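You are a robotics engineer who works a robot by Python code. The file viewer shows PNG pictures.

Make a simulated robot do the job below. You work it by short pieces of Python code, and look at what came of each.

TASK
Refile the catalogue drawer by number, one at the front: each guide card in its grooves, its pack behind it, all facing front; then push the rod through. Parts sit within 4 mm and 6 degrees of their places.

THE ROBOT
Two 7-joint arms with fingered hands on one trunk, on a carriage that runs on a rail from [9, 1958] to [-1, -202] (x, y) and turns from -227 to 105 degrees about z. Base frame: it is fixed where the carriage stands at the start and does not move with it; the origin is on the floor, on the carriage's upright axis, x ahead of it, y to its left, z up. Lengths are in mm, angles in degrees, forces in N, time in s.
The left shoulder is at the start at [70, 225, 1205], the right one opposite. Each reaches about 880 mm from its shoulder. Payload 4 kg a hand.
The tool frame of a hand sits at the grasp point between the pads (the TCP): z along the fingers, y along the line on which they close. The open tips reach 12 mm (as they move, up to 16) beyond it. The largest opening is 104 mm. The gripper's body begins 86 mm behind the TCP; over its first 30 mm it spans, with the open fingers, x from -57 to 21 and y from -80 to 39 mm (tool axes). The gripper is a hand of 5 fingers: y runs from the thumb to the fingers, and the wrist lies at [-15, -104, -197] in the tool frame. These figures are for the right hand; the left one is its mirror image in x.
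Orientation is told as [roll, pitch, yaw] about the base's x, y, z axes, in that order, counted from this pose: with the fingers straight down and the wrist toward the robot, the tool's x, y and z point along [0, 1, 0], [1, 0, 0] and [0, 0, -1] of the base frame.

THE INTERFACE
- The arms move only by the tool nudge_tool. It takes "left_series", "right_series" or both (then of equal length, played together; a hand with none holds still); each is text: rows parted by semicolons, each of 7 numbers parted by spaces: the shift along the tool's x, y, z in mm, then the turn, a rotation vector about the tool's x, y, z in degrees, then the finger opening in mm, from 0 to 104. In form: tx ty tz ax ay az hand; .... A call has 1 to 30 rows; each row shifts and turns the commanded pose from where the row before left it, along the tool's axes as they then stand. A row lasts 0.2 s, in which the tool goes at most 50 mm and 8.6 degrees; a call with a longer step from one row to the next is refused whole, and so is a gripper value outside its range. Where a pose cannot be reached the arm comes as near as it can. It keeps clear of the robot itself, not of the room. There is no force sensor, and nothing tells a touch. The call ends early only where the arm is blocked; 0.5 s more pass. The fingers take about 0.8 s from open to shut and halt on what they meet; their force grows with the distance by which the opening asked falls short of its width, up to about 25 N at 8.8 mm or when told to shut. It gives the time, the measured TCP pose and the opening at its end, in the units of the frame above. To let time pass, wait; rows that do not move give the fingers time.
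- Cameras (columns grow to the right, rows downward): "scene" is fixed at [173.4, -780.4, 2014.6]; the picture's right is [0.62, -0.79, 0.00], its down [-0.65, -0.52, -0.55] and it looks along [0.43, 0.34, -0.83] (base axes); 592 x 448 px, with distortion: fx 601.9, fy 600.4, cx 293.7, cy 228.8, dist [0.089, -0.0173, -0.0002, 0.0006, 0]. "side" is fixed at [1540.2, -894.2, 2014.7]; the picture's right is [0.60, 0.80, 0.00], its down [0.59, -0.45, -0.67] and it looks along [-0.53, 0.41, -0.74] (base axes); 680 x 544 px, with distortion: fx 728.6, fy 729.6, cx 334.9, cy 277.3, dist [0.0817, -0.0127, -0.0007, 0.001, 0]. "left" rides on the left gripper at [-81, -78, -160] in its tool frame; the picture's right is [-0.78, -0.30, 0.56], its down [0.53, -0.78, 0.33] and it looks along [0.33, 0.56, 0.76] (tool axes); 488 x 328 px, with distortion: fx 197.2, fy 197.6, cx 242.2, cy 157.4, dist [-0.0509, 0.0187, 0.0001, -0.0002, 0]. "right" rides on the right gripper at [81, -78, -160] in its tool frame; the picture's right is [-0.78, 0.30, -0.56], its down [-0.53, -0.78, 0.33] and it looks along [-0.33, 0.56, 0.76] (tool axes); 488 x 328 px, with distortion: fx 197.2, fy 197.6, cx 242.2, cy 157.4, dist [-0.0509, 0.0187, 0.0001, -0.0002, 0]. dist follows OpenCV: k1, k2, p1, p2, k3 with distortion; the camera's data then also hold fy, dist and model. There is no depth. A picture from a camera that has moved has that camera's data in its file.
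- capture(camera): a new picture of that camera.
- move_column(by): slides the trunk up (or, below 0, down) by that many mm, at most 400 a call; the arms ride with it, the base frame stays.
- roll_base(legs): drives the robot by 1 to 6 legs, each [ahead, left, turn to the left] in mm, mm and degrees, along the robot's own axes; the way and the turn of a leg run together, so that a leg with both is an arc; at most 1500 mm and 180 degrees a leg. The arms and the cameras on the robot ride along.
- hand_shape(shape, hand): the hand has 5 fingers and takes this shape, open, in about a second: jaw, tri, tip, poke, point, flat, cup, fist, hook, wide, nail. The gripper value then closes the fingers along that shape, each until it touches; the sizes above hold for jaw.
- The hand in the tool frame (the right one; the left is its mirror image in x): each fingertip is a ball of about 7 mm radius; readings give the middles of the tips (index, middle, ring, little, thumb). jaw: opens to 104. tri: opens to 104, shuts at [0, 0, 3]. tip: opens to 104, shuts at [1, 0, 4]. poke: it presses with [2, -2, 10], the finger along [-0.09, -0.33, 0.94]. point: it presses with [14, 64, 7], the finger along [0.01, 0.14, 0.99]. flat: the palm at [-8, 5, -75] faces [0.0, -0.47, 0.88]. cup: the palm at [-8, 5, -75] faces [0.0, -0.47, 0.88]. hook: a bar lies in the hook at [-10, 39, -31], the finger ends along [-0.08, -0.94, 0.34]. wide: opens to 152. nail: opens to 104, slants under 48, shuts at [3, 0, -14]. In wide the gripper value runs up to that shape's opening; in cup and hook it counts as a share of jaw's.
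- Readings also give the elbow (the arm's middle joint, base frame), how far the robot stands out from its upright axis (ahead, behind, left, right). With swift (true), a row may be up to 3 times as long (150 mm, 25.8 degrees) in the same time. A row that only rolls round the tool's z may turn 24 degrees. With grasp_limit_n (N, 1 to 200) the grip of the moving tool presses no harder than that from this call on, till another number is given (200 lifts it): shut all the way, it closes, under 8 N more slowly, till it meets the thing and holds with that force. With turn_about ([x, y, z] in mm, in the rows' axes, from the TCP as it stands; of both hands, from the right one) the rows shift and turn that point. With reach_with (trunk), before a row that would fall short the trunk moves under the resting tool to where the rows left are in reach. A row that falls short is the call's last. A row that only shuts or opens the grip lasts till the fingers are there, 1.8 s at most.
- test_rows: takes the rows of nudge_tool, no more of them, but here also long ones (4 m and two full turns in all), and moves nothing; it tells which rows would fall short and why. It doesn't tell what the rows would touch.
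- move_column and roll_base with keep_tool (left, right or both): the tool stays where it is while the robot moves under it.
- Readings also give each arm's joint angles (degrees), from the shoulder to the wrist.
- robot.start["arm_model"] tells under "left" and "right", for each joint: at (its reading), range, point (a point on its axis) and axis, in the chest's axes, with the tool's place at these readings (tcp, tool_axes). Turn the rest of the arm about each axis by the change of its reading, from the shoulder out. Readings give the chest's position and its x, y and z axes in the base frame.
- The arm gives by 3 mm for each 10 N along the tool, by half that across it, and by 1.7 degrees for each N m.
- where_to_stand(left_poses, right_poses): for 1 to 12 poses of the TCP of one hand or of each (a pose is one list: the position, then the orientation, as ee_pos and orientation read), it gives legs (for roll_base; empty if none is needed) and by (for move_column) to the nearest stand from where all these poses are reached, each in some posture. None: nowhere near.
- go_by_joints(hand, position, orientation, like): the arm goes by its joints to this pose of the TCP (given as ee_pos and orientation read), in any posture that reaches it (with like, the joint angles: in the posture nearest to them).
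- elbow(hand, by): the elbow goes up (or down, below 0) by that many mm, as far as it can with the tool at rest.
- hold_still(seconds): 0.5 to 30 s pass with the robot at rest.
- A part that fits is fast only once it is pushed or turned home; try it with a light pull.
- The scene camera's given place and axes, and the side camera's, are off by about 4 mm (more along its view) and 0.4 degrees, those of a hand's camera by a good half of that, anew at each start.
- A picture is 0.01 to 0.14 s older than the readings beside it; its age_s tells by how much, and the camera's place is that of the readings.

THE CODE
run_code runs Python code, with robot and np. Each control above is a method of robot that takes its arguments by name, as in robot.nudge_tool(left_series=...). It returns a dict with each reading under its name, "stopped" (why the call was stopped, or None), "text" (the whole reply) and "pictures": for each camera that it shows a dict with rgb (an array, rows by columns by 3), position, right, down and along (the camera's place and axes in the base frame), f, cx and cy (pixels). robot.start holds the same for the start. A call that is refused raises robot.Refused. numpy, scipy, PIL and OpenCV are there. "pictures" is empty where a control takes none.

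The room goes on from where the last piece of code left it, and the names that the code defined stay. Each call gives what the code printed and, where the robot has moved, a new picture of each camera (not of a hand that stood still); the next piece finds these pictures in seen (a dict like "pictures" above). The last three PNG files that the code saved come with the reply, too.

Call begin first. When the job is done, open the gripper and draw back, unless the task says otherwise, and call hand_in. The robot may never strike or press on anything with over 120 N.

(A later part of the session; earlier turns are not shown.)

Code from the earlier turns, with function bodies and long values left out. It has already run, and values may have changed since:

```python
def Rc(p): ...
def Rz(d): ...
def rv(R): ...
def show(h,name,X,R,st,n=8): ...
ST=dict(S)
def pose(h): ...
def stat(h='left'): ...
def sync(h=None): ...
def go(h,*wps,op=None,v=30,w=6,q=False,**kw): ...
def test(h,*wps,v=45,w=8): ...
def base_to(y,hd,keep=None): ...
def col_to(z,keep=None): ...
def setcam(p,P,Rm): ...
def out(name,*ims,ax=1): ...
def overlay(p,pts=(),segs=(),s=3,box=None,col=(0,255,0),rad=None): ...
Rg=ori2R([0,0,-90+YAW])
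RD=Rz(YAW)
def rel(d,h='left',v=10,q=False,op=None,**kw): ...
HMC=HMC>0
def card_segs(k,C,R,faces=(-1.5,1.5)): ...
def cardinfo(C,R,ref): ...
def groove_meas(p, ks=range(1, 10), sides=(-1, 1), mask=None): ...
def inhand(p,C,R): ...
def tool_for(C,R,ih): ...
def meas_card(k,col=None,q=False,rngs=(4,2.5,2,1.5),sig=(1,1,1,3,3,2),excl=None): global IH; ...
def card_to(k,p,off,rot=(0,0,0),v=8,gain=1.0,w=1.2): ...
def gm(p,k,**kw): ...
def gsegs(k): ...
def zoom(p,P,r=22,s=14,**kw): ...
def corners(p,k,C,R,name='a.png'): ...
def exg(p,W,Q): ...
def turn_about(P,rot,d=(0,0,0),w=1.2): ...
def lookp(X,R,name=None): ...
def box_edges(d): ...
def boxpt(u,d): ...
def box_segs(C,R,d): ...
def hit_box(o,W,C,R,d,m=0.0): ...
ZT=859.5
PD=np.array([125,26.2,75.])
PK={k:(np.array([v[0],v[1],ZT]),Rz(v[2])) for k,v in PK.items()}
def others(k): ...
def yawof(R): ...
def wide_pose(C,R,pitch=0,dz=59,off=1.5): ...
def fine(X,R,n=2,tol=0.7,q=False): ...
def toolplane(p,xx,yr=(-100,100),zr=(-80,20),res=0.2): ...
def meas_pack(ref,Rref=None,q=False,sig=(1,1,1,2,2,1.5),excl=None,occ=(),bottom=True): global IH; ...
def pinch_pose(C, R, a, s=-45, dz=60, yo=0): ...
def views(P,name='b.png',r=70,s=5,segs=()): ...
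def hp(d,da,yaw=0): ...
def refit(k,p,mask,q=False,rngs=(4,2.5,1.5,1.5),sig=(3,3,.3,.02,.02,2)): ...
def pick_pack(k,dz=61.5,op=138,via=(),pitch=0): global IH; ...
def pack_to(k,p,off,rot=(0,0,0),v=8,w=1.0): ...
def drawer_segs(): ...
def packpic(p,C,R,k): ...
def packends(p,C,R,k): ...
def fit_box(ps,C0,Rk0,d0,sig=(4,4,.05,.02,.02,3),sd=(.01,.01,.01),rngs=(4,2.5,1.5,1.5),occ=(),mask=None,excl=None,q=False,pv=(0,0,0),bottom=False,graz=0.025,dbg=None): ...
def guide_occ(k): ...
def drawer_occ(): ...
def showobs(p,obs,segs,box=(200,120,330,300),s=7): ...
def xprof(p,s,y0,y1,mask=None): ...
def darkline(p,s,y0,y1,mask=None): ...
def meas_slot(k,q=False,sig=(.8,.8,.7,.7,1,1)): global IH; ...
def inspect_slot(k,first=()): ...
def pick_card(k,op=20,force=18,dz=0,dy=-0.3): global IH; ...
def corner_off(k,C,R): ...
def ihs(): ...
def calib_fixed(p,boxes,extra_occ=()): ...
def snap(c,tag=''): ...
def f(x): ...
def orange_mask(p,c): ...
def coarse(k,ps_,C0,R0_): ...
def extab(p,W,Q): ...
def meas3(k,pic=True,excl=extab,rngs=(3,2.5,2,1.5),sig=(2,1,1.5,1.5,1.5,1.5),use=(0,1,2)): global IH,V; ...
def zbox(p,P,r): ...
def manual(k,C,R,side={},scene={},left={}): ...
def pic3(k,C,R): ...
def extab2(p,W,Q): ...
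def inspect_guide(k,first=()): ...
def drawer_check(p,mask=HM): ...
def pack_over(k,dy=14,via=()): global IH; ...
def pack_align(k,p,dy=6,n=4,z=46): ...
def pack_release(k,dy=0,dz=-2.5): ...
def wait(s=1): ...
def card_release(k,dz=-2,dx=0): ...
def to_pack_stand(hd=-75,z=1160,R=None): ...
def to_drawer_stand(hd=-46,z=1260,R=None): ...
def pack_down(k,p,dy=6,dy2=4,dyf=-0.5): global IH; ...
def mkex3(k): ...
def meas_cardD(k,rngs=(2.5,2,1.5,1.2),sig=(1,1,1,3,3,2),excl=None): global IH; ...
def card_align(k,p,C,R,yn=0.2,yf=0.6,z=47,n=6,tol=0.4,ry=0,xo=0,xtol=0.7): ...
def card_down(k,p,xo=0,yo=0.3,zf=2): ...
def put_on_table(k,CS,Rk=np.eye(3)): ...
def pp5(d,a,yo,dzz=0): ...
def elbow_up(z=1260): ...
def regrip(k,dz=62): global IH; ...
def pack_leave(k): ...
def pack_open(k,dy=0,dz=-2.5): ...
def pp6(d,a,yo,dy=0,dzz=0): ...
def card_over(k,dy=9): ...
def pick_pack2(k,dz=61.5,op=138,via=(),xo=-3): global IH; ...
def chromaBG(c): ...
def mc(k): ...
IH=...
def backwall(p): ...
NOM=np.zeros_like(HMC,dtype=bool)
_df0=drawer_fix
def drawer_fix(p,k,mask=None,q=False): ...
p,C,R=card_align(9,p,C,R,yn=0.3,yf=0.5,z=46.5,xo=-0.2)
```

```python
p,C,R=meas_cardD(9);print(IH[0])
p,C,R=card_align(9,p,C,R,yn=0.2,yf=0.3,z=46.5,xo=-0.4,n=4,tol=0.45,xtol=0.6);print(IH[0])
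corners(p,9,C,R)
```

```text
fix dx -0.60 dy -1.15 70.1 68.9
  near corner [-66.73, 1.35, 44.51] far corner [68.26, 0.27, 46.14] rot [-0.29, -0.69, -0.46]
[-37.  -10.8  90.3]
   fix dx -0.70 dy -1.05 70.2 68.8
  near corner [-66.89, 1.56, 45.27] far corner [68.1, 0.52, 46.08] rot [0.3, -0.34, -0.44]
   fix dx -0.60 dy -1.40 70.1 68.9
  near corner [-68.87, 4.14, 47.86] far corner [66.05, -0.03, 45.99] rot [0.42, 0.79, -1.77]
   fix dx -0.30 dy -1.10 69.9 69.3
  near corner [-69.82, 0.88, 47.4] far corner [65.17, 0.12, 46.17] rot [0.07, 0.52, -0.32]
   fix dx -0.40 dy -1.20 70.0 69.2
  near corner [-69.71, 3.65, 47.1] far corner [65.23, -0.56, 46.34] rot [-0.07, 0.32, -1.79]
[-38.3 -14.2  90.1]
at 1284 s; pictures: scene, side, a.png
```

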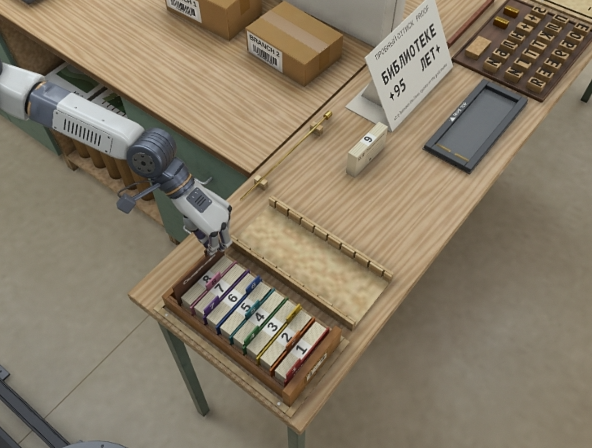

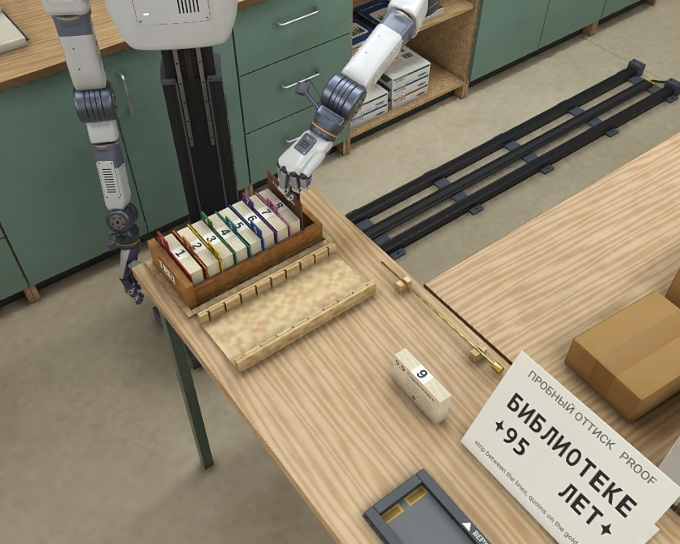

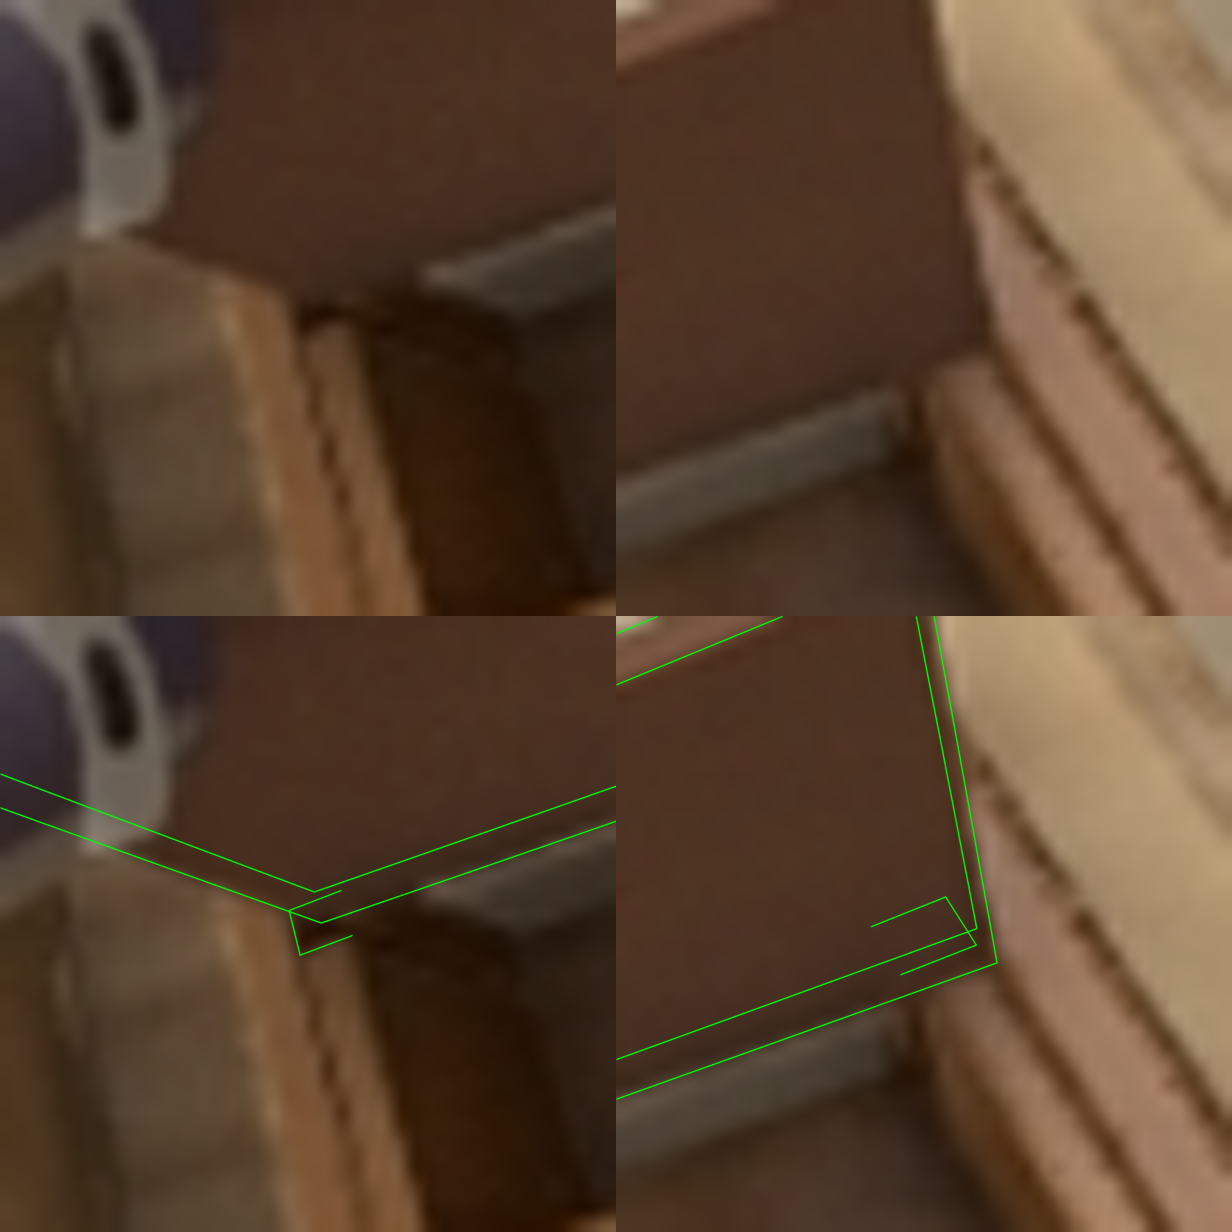

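```python
stat();print(ST['left_fingertips'],np.degrees(rv(pose('left')[1]@Rg.T)), np.degrees(rv(p['R']@IH[1]@RD.T)))
print('IH rot', np.degrees(rv((Rg@IH[1])@RD.T)))
out('a.png',overlay(p,segs=card_segs(9,C,R),s=6,box=(180,110,400,280)))
```

```text
left t=1284 [ 562.  -264.8 1001. ] [ -1.8  -4.9 -84.7] open 0.0 q [  87.   64. -104.  106.  102.  -34.  -23.] elb [ 459.  146. 1279.] base [-2.2, -198.9, -28.7] chest z 1291.5
[[-10.3, 3.9, 4.0], [9.0, 5.7, 3.5], [25.0, -3.8, -64.3], [36.9, -4.8, -71.5], [-0.3, -8.2, 3.4]] [-5.   1.6  5.6] [-0.1  0.3 -1.8]
IH rot [ 4.9 -1.2 -7.3]
at 1284 s; pictures: a.png
```

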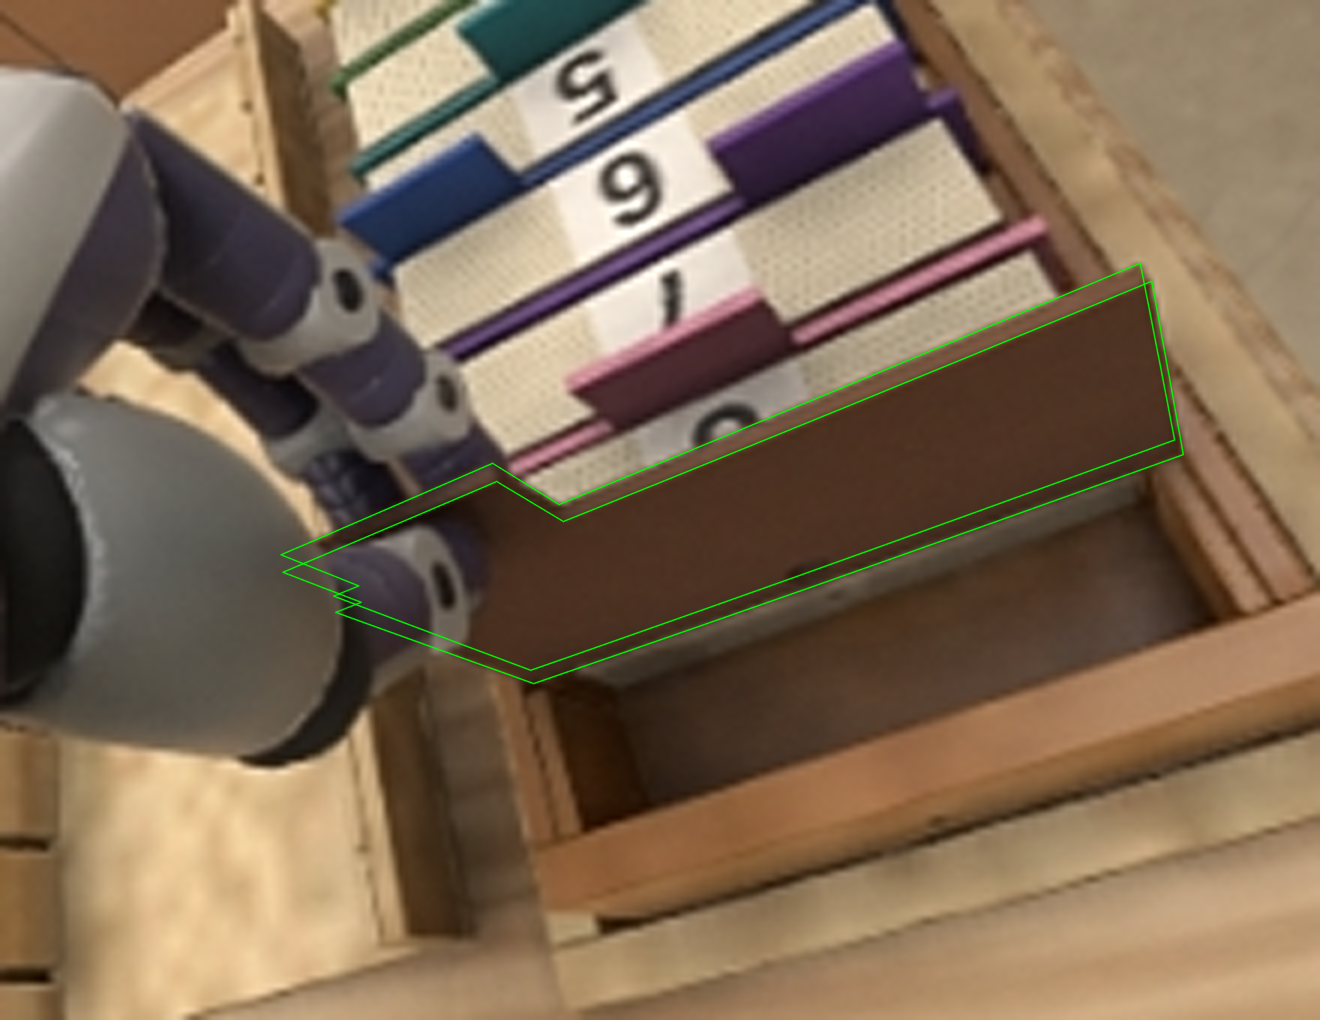

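```python
for i in range(5):
    card_to(9,p,[-0.1,0.3,47.3],rot=(0,-1.3,0),v=3,gain=1 if i<1 else 0.8,w=0.6)
    p,C,R=meas_cardD(9,rngs=(4,2.5,1.5,1.2));e=corner_off(9,C,R);print('   IH',IH[0],ST['left_fingertips'][0])
    if abs(e[0,1]-0.1)<0.55 and abs(e[0,0]+67.5)<0.9 and abs(e[1,1]-0.3)<1.2:
        rel([0,0,-(e[0,2]-41.5)],v=3,q=True);wait(0.5);print('lowered');p,C,R=mc(9);break
corners(p,9,C,R)
```

```text
fix dx -0.35 dy -0.90 70.0 69.3
  near corner [-66.43, 0.78, 45.96] far corner [68.52, 0.62, 49.31] rot [0.13, -1.42, -0.06]
   IH [-38.3 -14.5  89.7] [-10.3, 3.9, 4.0]
   fix dx -0.55 dy -1.00 70.1 69.0
  near corner [-67.04, -0.0, 45.26] far corner [67.91, -0.12, 48.8] rot [0.04, -1.5, -0.05]
   IH [-38.3 -14.4  89.8] [-9.2, 3.4, 2.9]
lowered
   fix dx -0.40 dy -1.05 70.0 69.2
  near corner [-69.27, 0.28, 44.67] far corner [65.73, 0.56, 44.96] rot [0.18, -0.12, 0.12]
   TCP [ 563.6 -263.6  998.7] IH [-40.3 -14.9  88.4]
at 1287 s; pictures: scene, side, a.png
```

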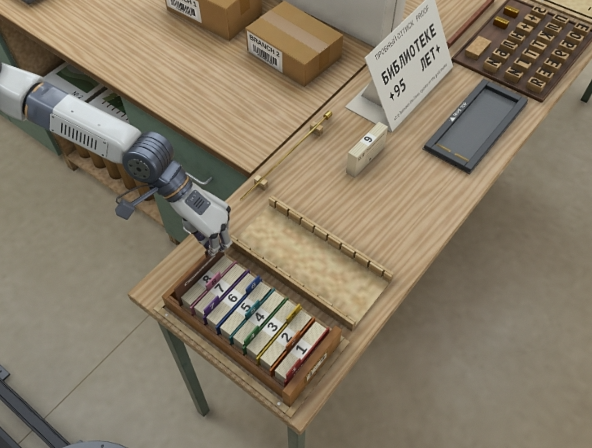

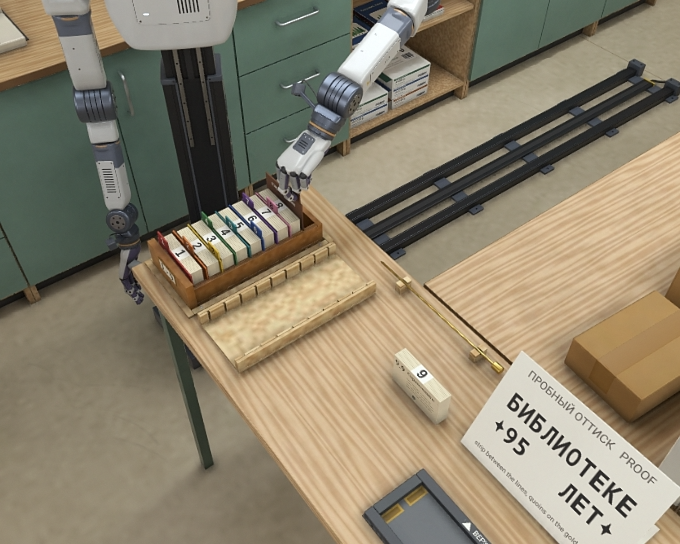

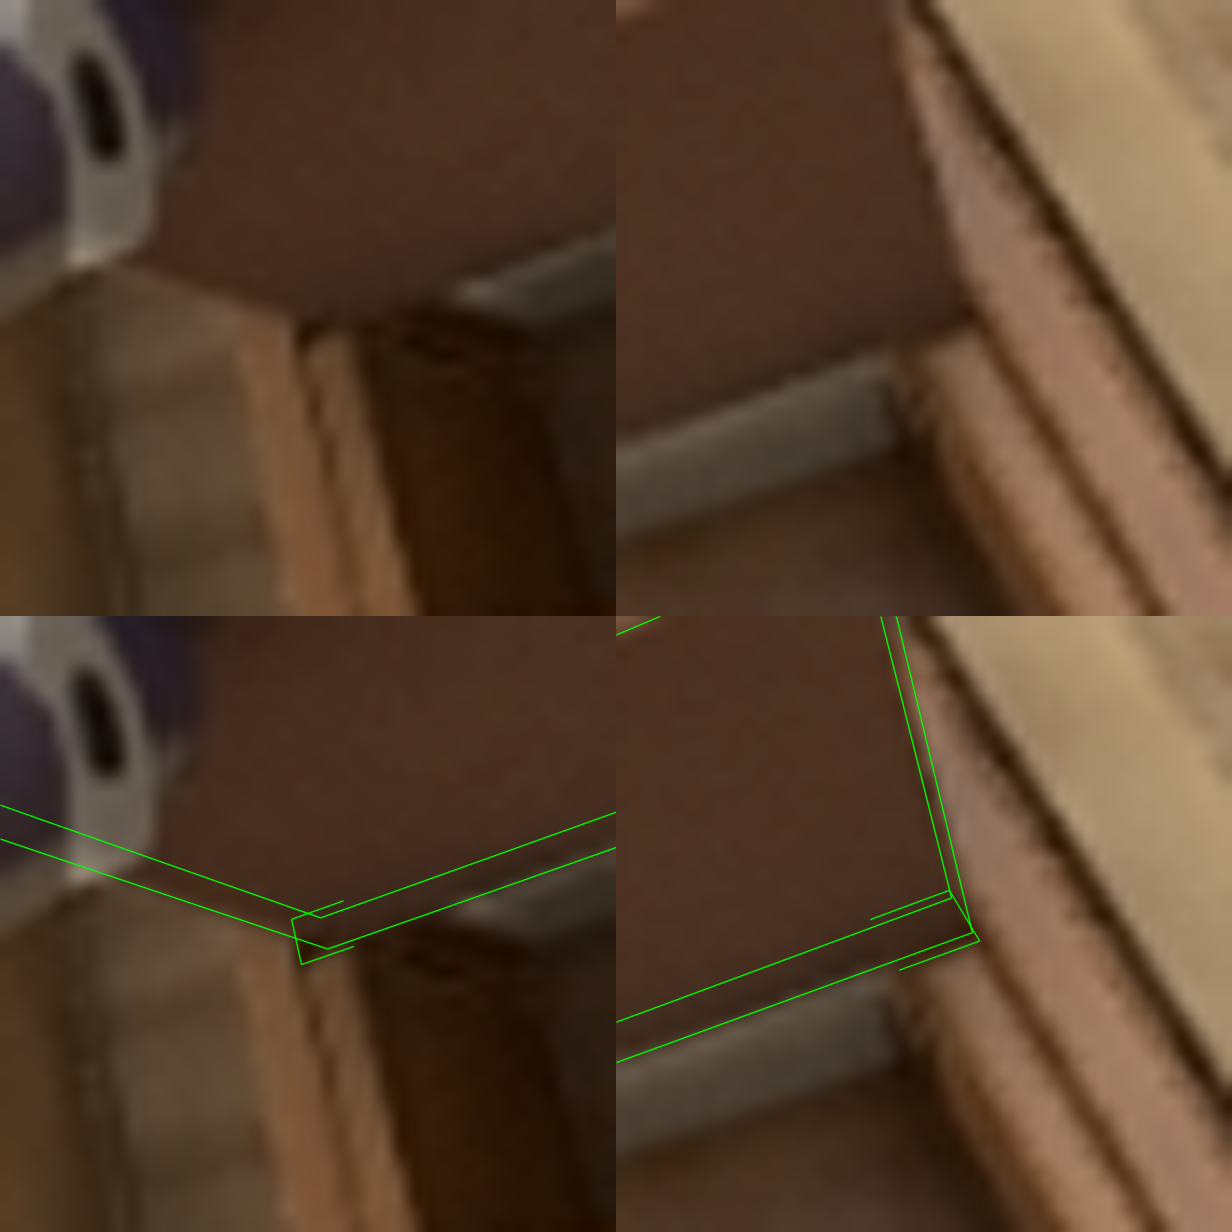

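```python
rel([0,0,2.5],v=3,q=True);wait(0.5);p,C,R=meas_cardD(9);print(IH[0])
for i in range(6):
    card_to(9,p,[-0.3,0.7,47.0],rot=(0,-0.7,0),v=3,gain=1 if i<1 else 0.7,w=0.6)
    p,C,R=meas_cardD(9,rngs=(4,2.5,1.5,1.2));e=corner_off(9,C,R);print('   IH',IH[0],ST['left_fingertips'][0])
    if abs(e[0,1]-0.7)<0.35 and abs(e[0,0]+67.8)<0.8 and abs(e[1,1]-0.7)<0.6:
        corners(p,9,C,R,'b.png')
        rel([0,0,-(e[0,2]-41.8)],v=3,q=True);wait(0.5);print('lowered');p,C,R=mc(9);break
corners(p,9,C,R)
```

```text
fix dx -0.40 dy -1.05 70.0 69.2
  near corner [-68.58, -0.73, 46.23] far corner [66.41, -0.08, 47.18] rot [-0.21, -0.4, 0.28]
[-39.8 -14.   88.9]
   fix dx -0.70 dy -1.50 70.3 68.9
  near corner [-68.23, 0.23, 46.45] far corner [66.76, 1.28, 47.7] rot [-0.28, -0.53, 0.45]
   IH [-39.8 -13.8  89.1] [-9.2, 3.4, 2.9]
   fix dx -0.20 dy -1.20 69.9 69.5
  near corner [-67.72, 0.51, 46.39] far corner [67.26, 0.23, 48.4] rot [0.03, -0.85, -0.12]
   IH [-39.8 -13.7  89. ] [-9.2, 3.4, 2.9]
lowered
   fix dx -0.40 dy -1.05 70.0 69.2
  near corner [-67.49, 0.57, 41.25] far corner [67.49, 0.35, 43.39] rot [0.13, -0.91, -0.09]
   TCP [ 564.  -263.5  996.9] IH [-39.7 -14.   88.9]
at 1292 s; pictures: scene, side, b.png, a.png
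```

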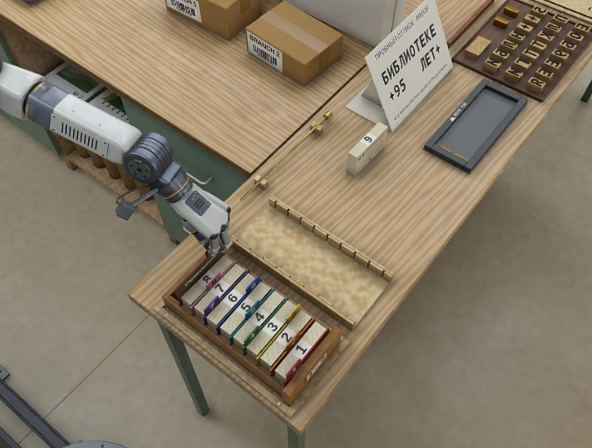

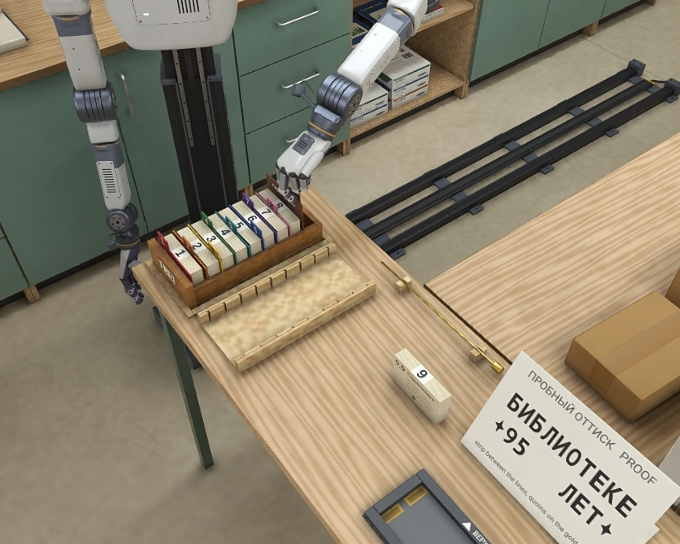

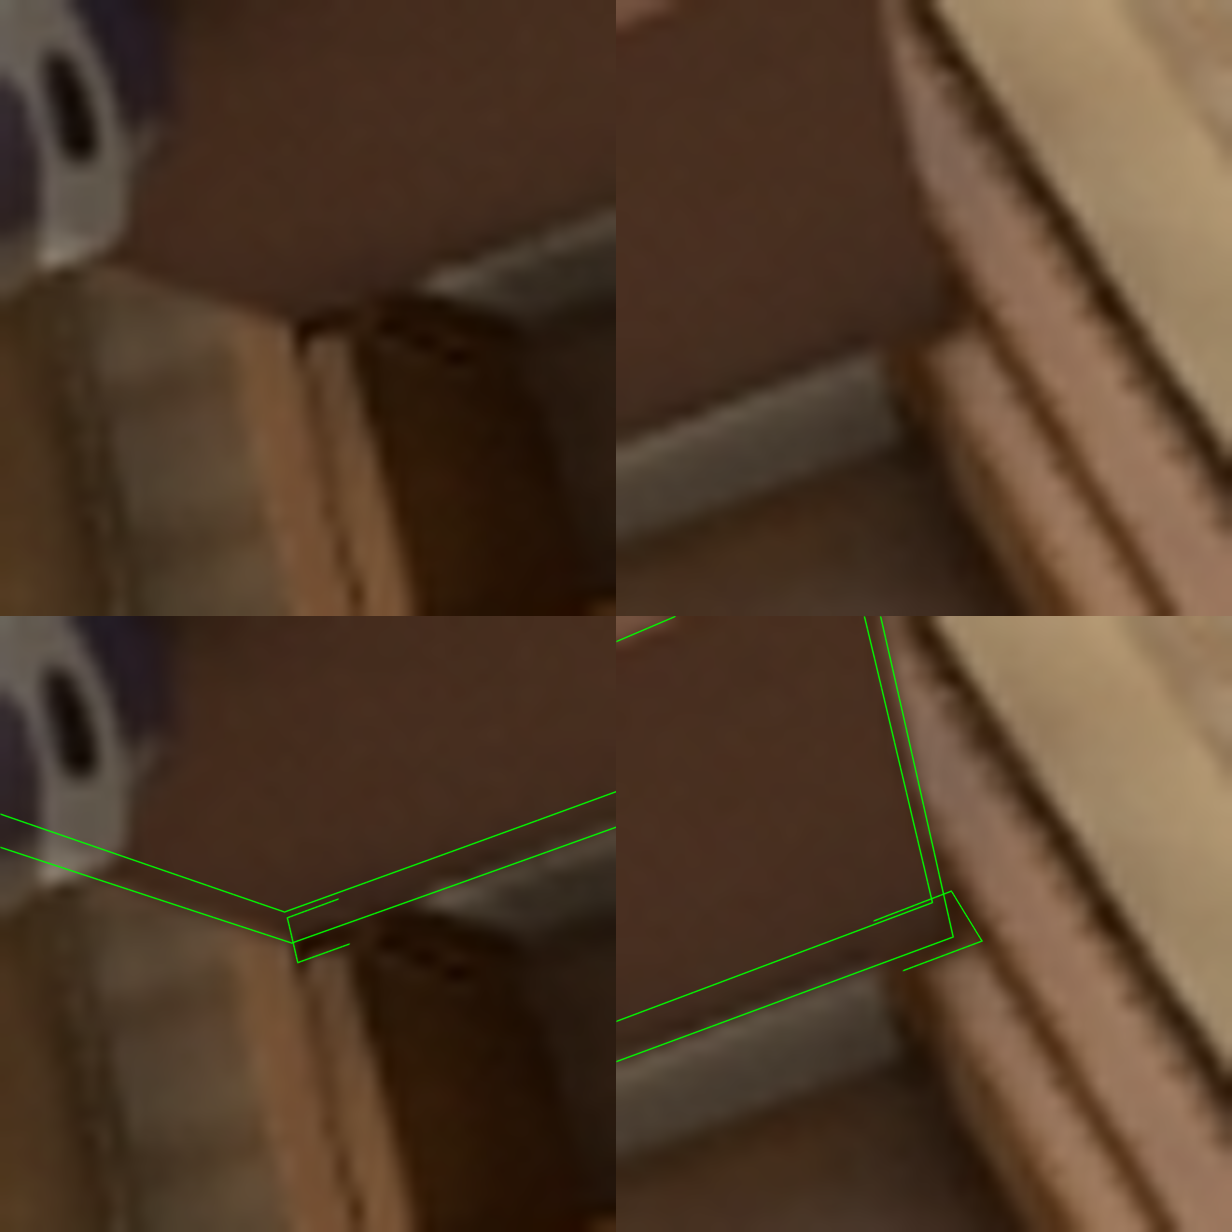

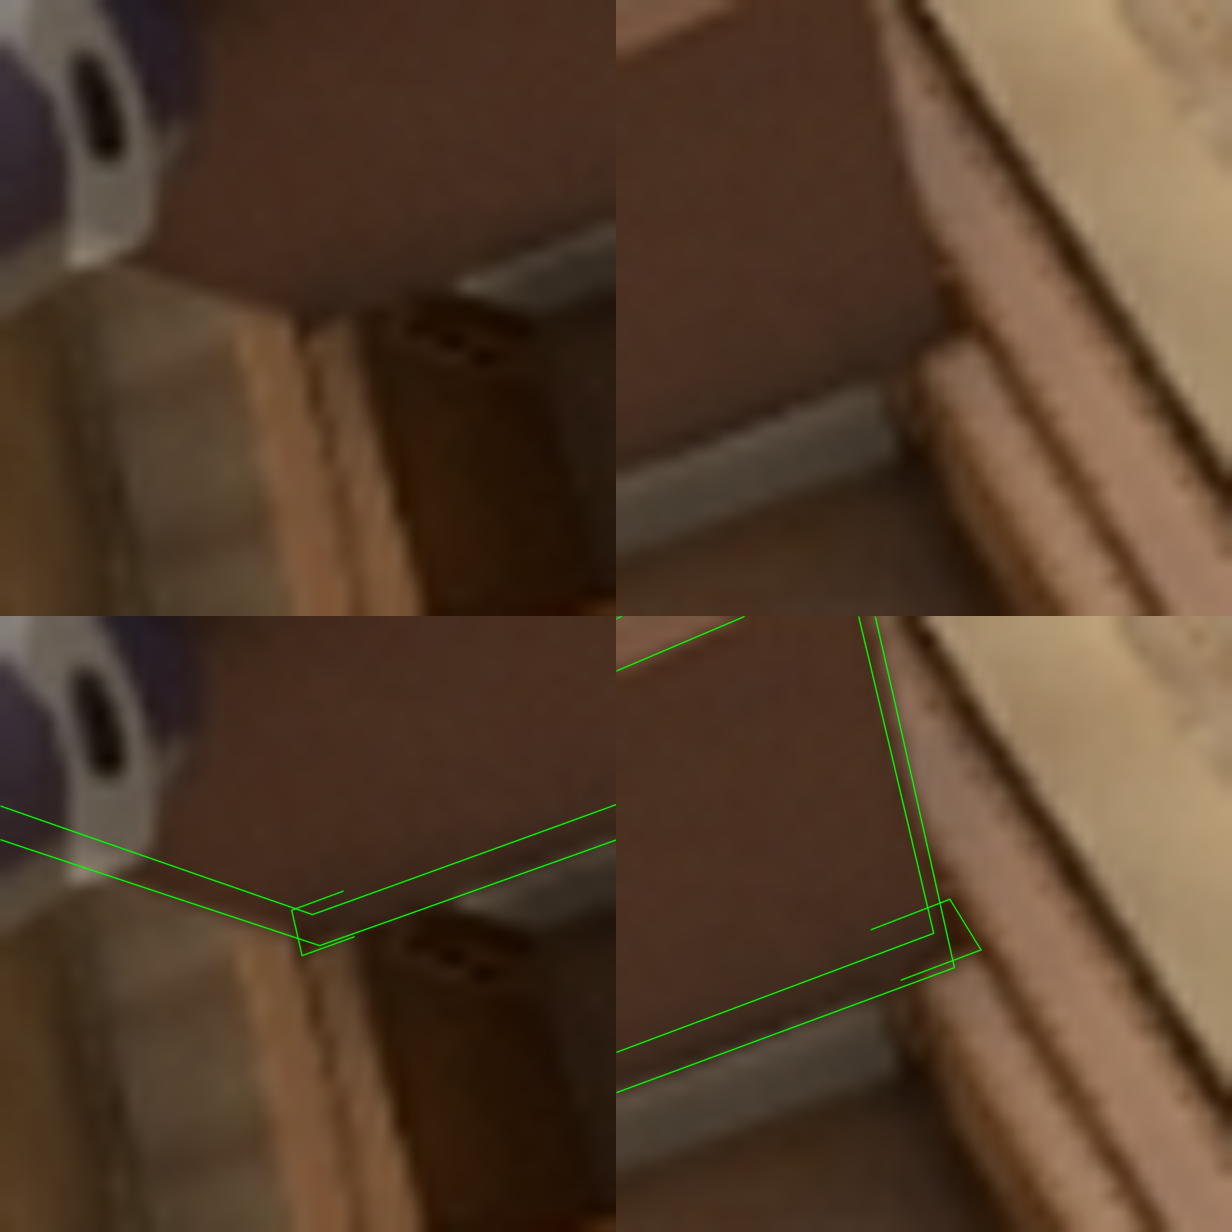

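```python
rel([0,0,-4],v=3,q=True);wait(0.5);p,C,R=mc(9);e=corner_off(9,C,R)
if e[:,2].max()<41.5:
    p,C,R=card_down(9,p,0,0.4,zf=3)
else: corners(p,9,C,R)
```

```text
fix dx -0.40 dy -1.25 70.0 69.2
  near corner [-67.43, 0.82, 37.24] far corner [67.56, 0.49, 38.79] rot [0.0, -0.65, -0.14]
   TCP [ 564.4 -263.1  992.5] IH [-40.1 -13.8  88.9]
   fix dx -0.55 dy -1.55 70.2 69.1
  near corner [-68.35, 1.16, 16.27] far corner [66.65, 0.4, 16.24] rot [0.87, 0.01, -0.32]
[-40.3 -15.1  89.9]
   fix dx 0.00 dy -0.95 69.9 69.9
  near corner [-70.7, 3.22, 12.06] far corner [64.0, -1.63, 4.53] rot [-0.02, 3.2, -2.06]
[-44.2 -15.2  86.3] [[-8.4, 3.9, 3.3], [8.1, 6.7, 4.6], [25.0, -3.8, -64.3], [36.9, -4.8, -71.5], [-0.3, -8.2, 3.4]]
at 1297 s; pictures: scene, left, side, a.png
```

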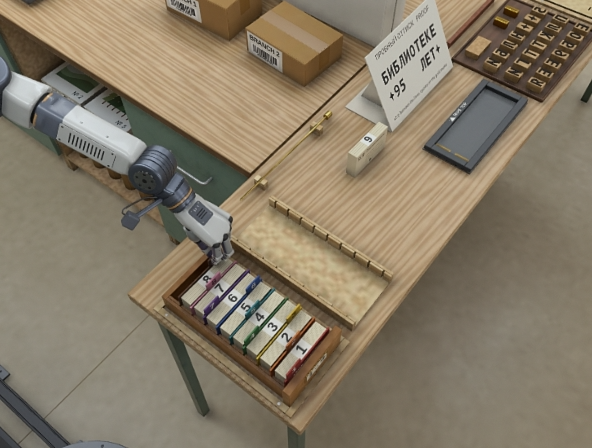

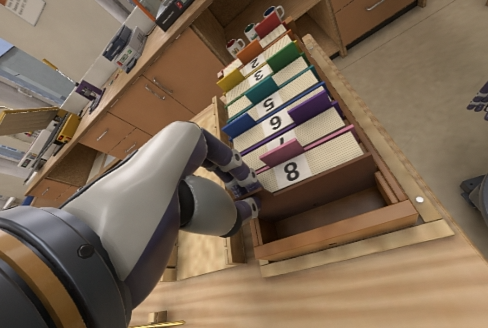

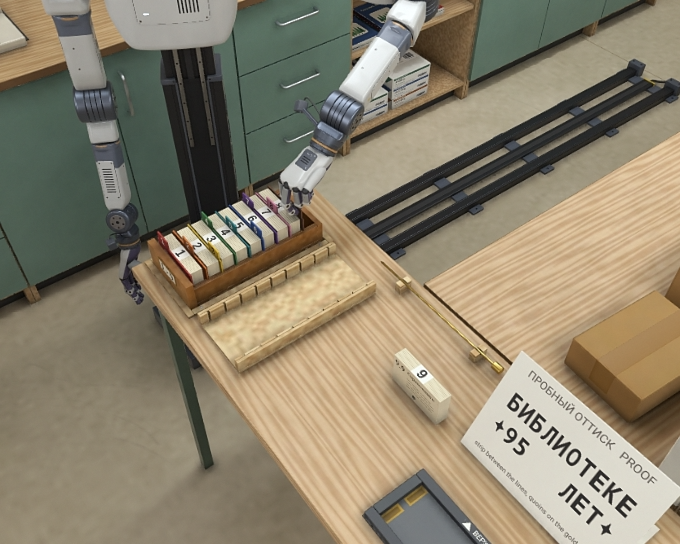

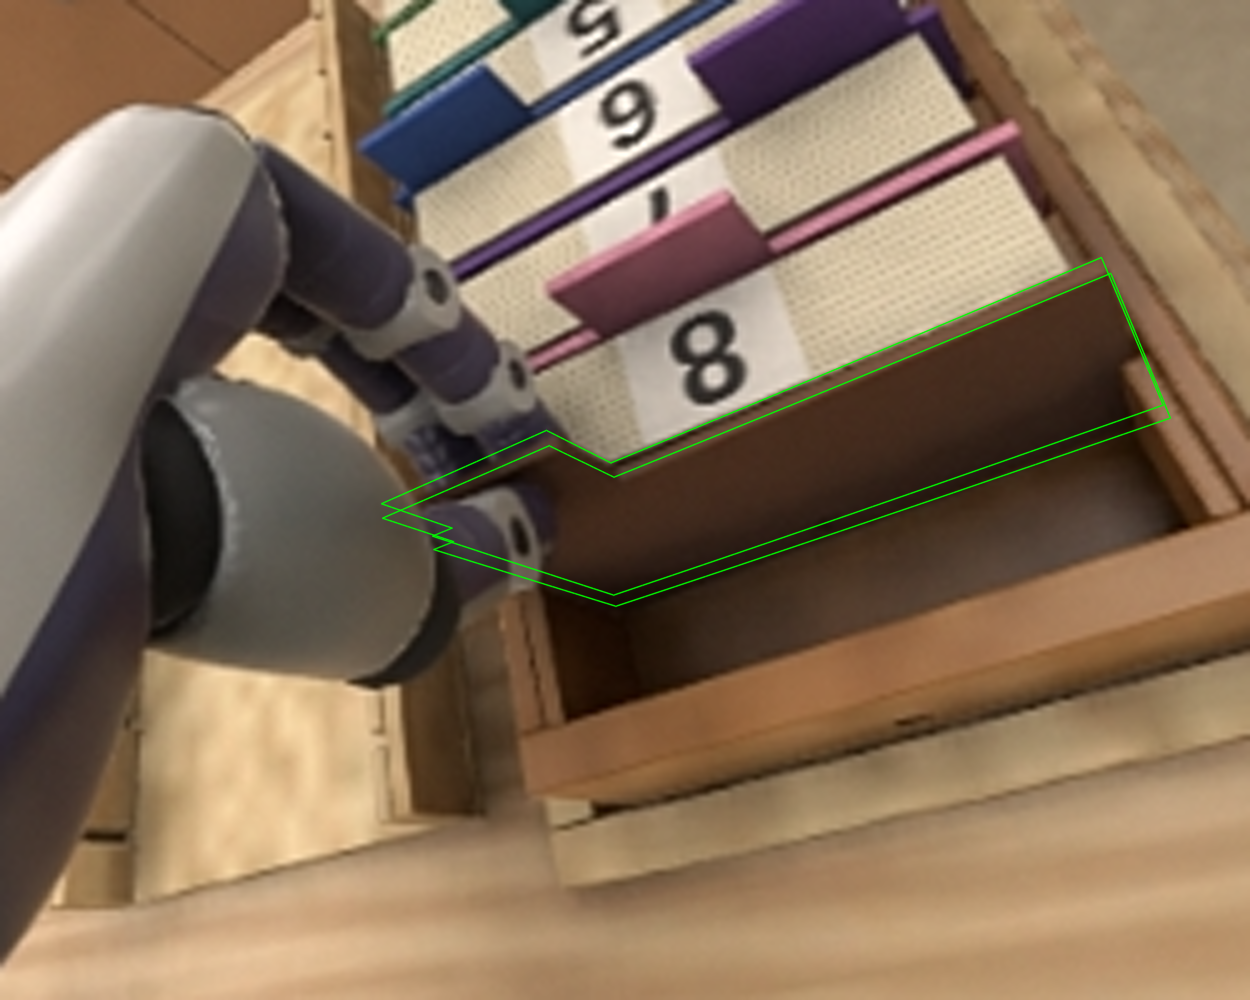

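```python
print(p['X']);stat()
p=card_release(9,-2);stat()
```

```text
[ 566.1 -262.3  960. ]
left t=1297 [ 565.  -264.4  958.7] [ -0.1  -5.6 -83. ] open 0.1 q [  84.   63. -108.  105.   96.  -27.  -20.] elb [ 461.  134. 1267.] base [-2.2, -198.9, -28.7] chest z 1291.3
opening 16.8
opening 20.9
  loc n=188 near=30 TCP [589.41, -212.68, 1020.37] reading [588.9, -213.7, 1020.0] drot [0.13, -0.04, -0.03] sig [0.22, 0.26, 0.43, 0.02, 0.02, 0.01]
centre [ 524.5 -261.7  864.5]
left t=1305 [ 588.9 -213.7 1020. ] [ -0.4  -0.1 -90.5] open 20.8 q [  89.   68. -102.  102.  110.  -46.  -38.] elb [ 447.  160. 1285.] base [-2.2, -198.9, -28.7] chest z 1291.4
at 1305 s; pictures: scene, left, side, a.png
```

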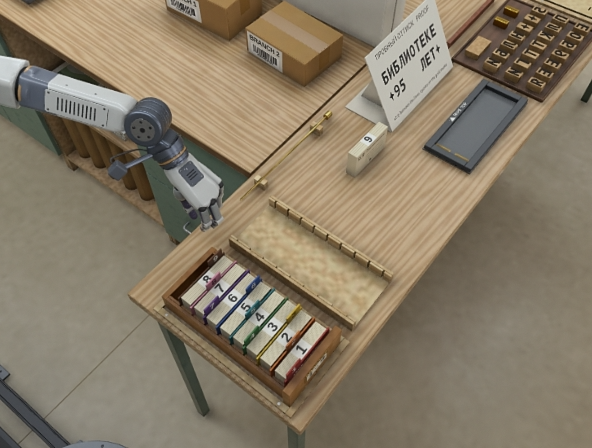

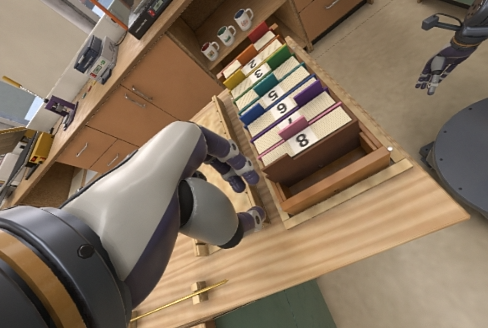

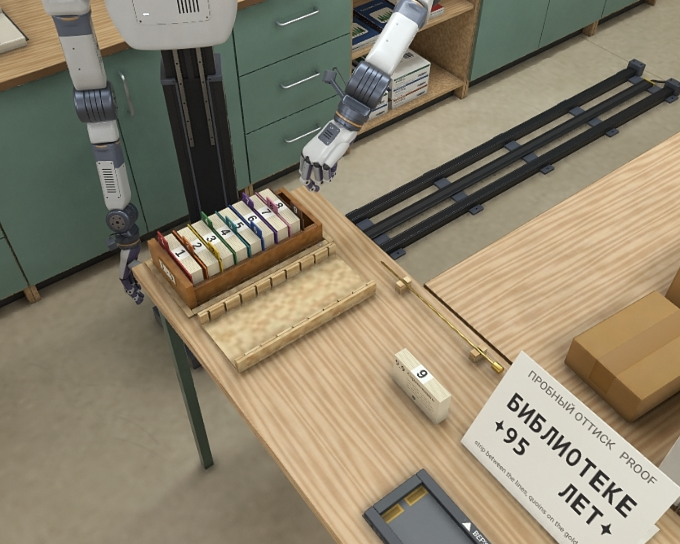

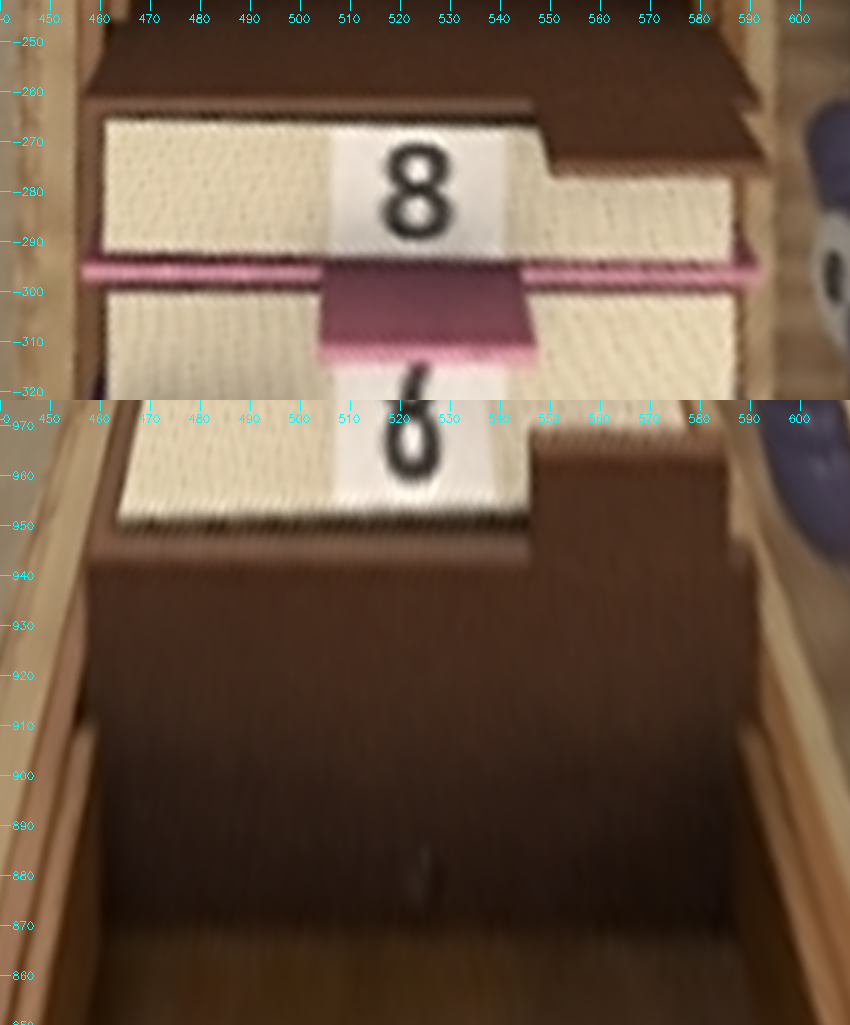

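```python
print(PK[9][0],yawof(PK[9][1]),PD)
```

```text
[1039.5 -323.7  859.5] -1.5822342440472705 [125.   26.2  75. ]
at 1305 s; pictures: none, as the robot has not moved
```

```python
C9,R9=PK[9]
X,Rt=pinch_pose(C9,R9,35,s=-50,dz=66,yo=15);print(X)
for st in [(-201,-77,1115),(-201,-70,1115),(-201,-62,1115),(-201,-70,1160),(-201,-62,1160)]: show('left','pinch',X,Rt,st)
for dx in (-130,-150,-170):
    Xw,Rw=wide_pose(C9+[dx,0,0],R9,dz=61.5)
    for st in [(-201,-75,1160),(-201,-66,1160)]: show('left','wide%d'%dx,Xw,Rw,st)
ps=snap('side');Cs,Rs,d=fit_box([ps],*PK[9],PD,rngs=(4,2.5,1.5,1.5),sig=(3,3,.3,.02,.02,2))
out('a.png',overlay(ps,segs=box_segs(Cs,Rs,PD),s=5,box=(350,300,520,450)))
```

```text
[ 989.6 -322.3  925.5]
left pinch (-201, -77, 1115) margin 39 [  56.   58.   68.   41.   -0.  -72. -100.] elbow [ 557. -288. 1028.]
left pinch (-201, -70, 1115) margin 38 [ 46.  59.  34.  40.  32. -67. -83.] elbow [ 559. -210. 1012.]
left pinch (-201, -62, 1115) margin 33 [ 70.  42.  54.  35.  -6. -66. -96.] elbow [ 551. -252. 1044.]
left pinch (-201, -70, 1160) margin 36 [ 30.  72.  -1.  38.  76. -48. -74.] elbow [ 563. -144. 1080.]
left pinch (-201, -62, 1160) margin 31 [ 54.  53.  13.  33.  41. -57. -81.] elbow [ 555. -180. 1057.]
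left wide-130 (-201, -75, 1160) margin 49 [ 35.  98. -55.  64.  74. -50.  55.] elbow [ 561. -114. 1193.]
left wide-130 (-201, -66, 1160) margin 53 [ 56.  81. -56.  61.  58. -62.  51.] elbow [ 564.  -96. 1130.]
left wide-150 (-201, -75, 1160) margin 50 [ 74.  30.  85.  71. -55. -65. -29.] elbow [ 489. -424. 1082.]
left wide-150 (-201, -66, 1160) margin 42 [ 85.  19.  92.  68. -69. -55. -29.] elbow [ 481. -406. 1131.]
left wide-170 (-201, -75, 1160) margin 37 [-21.  67.  45.  77.  38. -78.  43.] elbow [ 535.  -99. 1041.]
left wide-170 (-201, -66, 1160) margin 53 [ 77.  88. -84.  74.  59. -62.  61.] elbow [ 557.  -66. 1154.]
  box [1039.3 -323.6  859.4] rot [0.0, -0.0, -1.89] sd [0.16, 0.18, 0.29, 0.02, 0.02, 0.11] n [129] med [0.11]
at 1305 s; pictures: a.png
```

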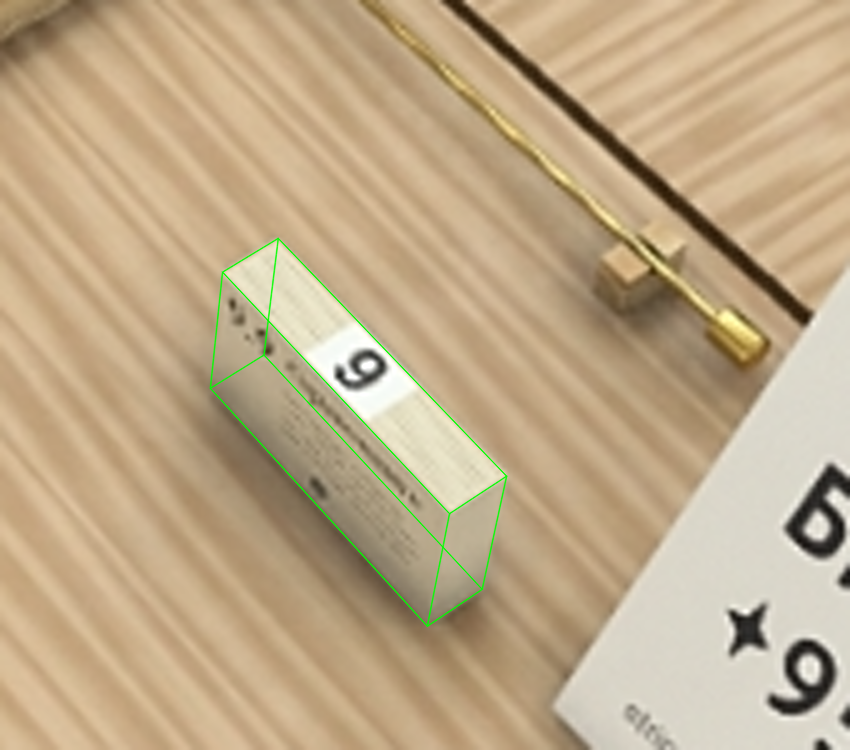

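```python
PK[9]=(np.r_[Cs[:2],ZT],Rz(-1.75));C9,R9=PK[9]
X,Rt=pinch_pose(C9,R9,35,s=-50,dz=66,yo=15)
sync('left');X0,R0_=pose('left')
r=go('left',(np.r_[X0[:2],1050],R0_),([760,-330,1050],Rg),v=25,w=8,op=44)
base_to(-200,-50,keep='left')
test('left',([860,-380,1050],Rt))
```

```text
left t=1308 [ 760.1 -325.3 1049.9] [  0.1  -0.1 -90.6] open 44.4 q [ 86.  30. -92.  38. 123. -65. -62.] elb [ 505.  -47. 1272.] base [-2.2, -198.8, -28.7] chest z 1291.8
   err [ 0.1  4.7 -0.1] [-0.1 -0.1 -0.2]
[]
left t=1311 [ 760.5 -324.9 1050.1] [  0.   -0.1 -90.2] open 44.4 q [ 87.  71. -94.  67. 121. -58. -54.] elb [ 538.   -6. 1284.] base [0.9, -200.8, -50.5] chest z 1292.0
every row is in reach
left fingertips at the last pose, as now bent (base frame): [[863.0, -411.0, 1042.0], [877.0, -408.0, 1051.0], [848.0, -378.0, 1110.0], [853.0, -376.0, 1121.0], [856.0, -352.0, 1047.0]]
at 1311 s; pictures: scene, right, left, side
```

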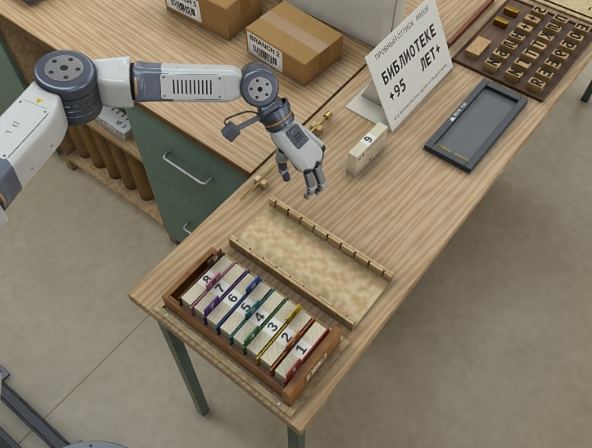

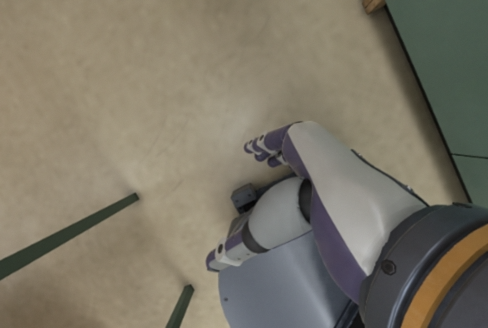

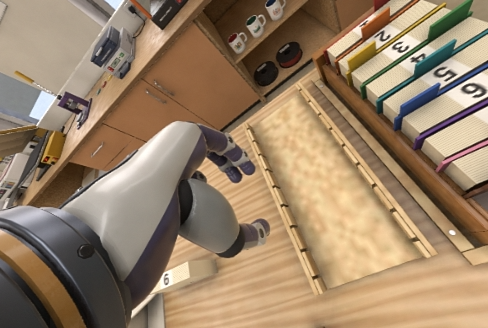

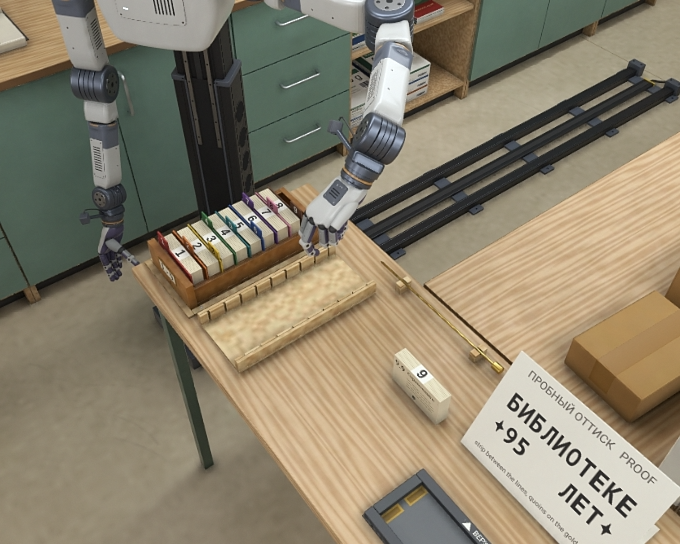

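```python
r=go('left',([880,-360,1040],Rt),v=22,w=6)
base_to(-200,-70,keep='left');col_to(1160,keep='left')
test('left',(X+[-30,0,50],Rt),(X+[-10,0,24],Rt),(X,Rt))
```

```text
left t=1313 [ 881.5 -363.3 1039.2] [ 35.    0.  -76.7] open 44.4 q [  89.   64. -104.   66.   76.  -29.  -24.] elb [ 553.  -51. 1284.] base [0.9, -200.8, -50.5] chest z 1292.0
   err [ 1.5 -3.3 -0.8] [0.  0.  0.1]
[]
left t=1316 [ 881.7 -364.2 1038.7] [ 35.1   0.1 -77.2] open 44.4 q [  85.   96. -100.   77.   76.  -28.  -26.] elb [ 547.  -56. 1290.] base [1.5, -196.4, -70.1] chest z 1292.0
left t=1319 [ 882.3 -363.5 1039.6] [ 34.9   0.  -77.2] open 44.4 q [ 94.  97. -84.  79.  77. -51. -35.] elb [ 545.  -48. 1160.] base [1.5, -196.4, -70.1] chest z 1159.4
every row is in reach
left fingertips at the last pose, as now bent (base frame): [[992.0, -352.0, 917.0], [1005.0, -349.0, 927.0], [976.0, -318.0, 985.0], [981.0, -316.0, 996.0], [984.0, -293.0, 923.0]]
at 1319 s; pictures: scene, right, left, side
```

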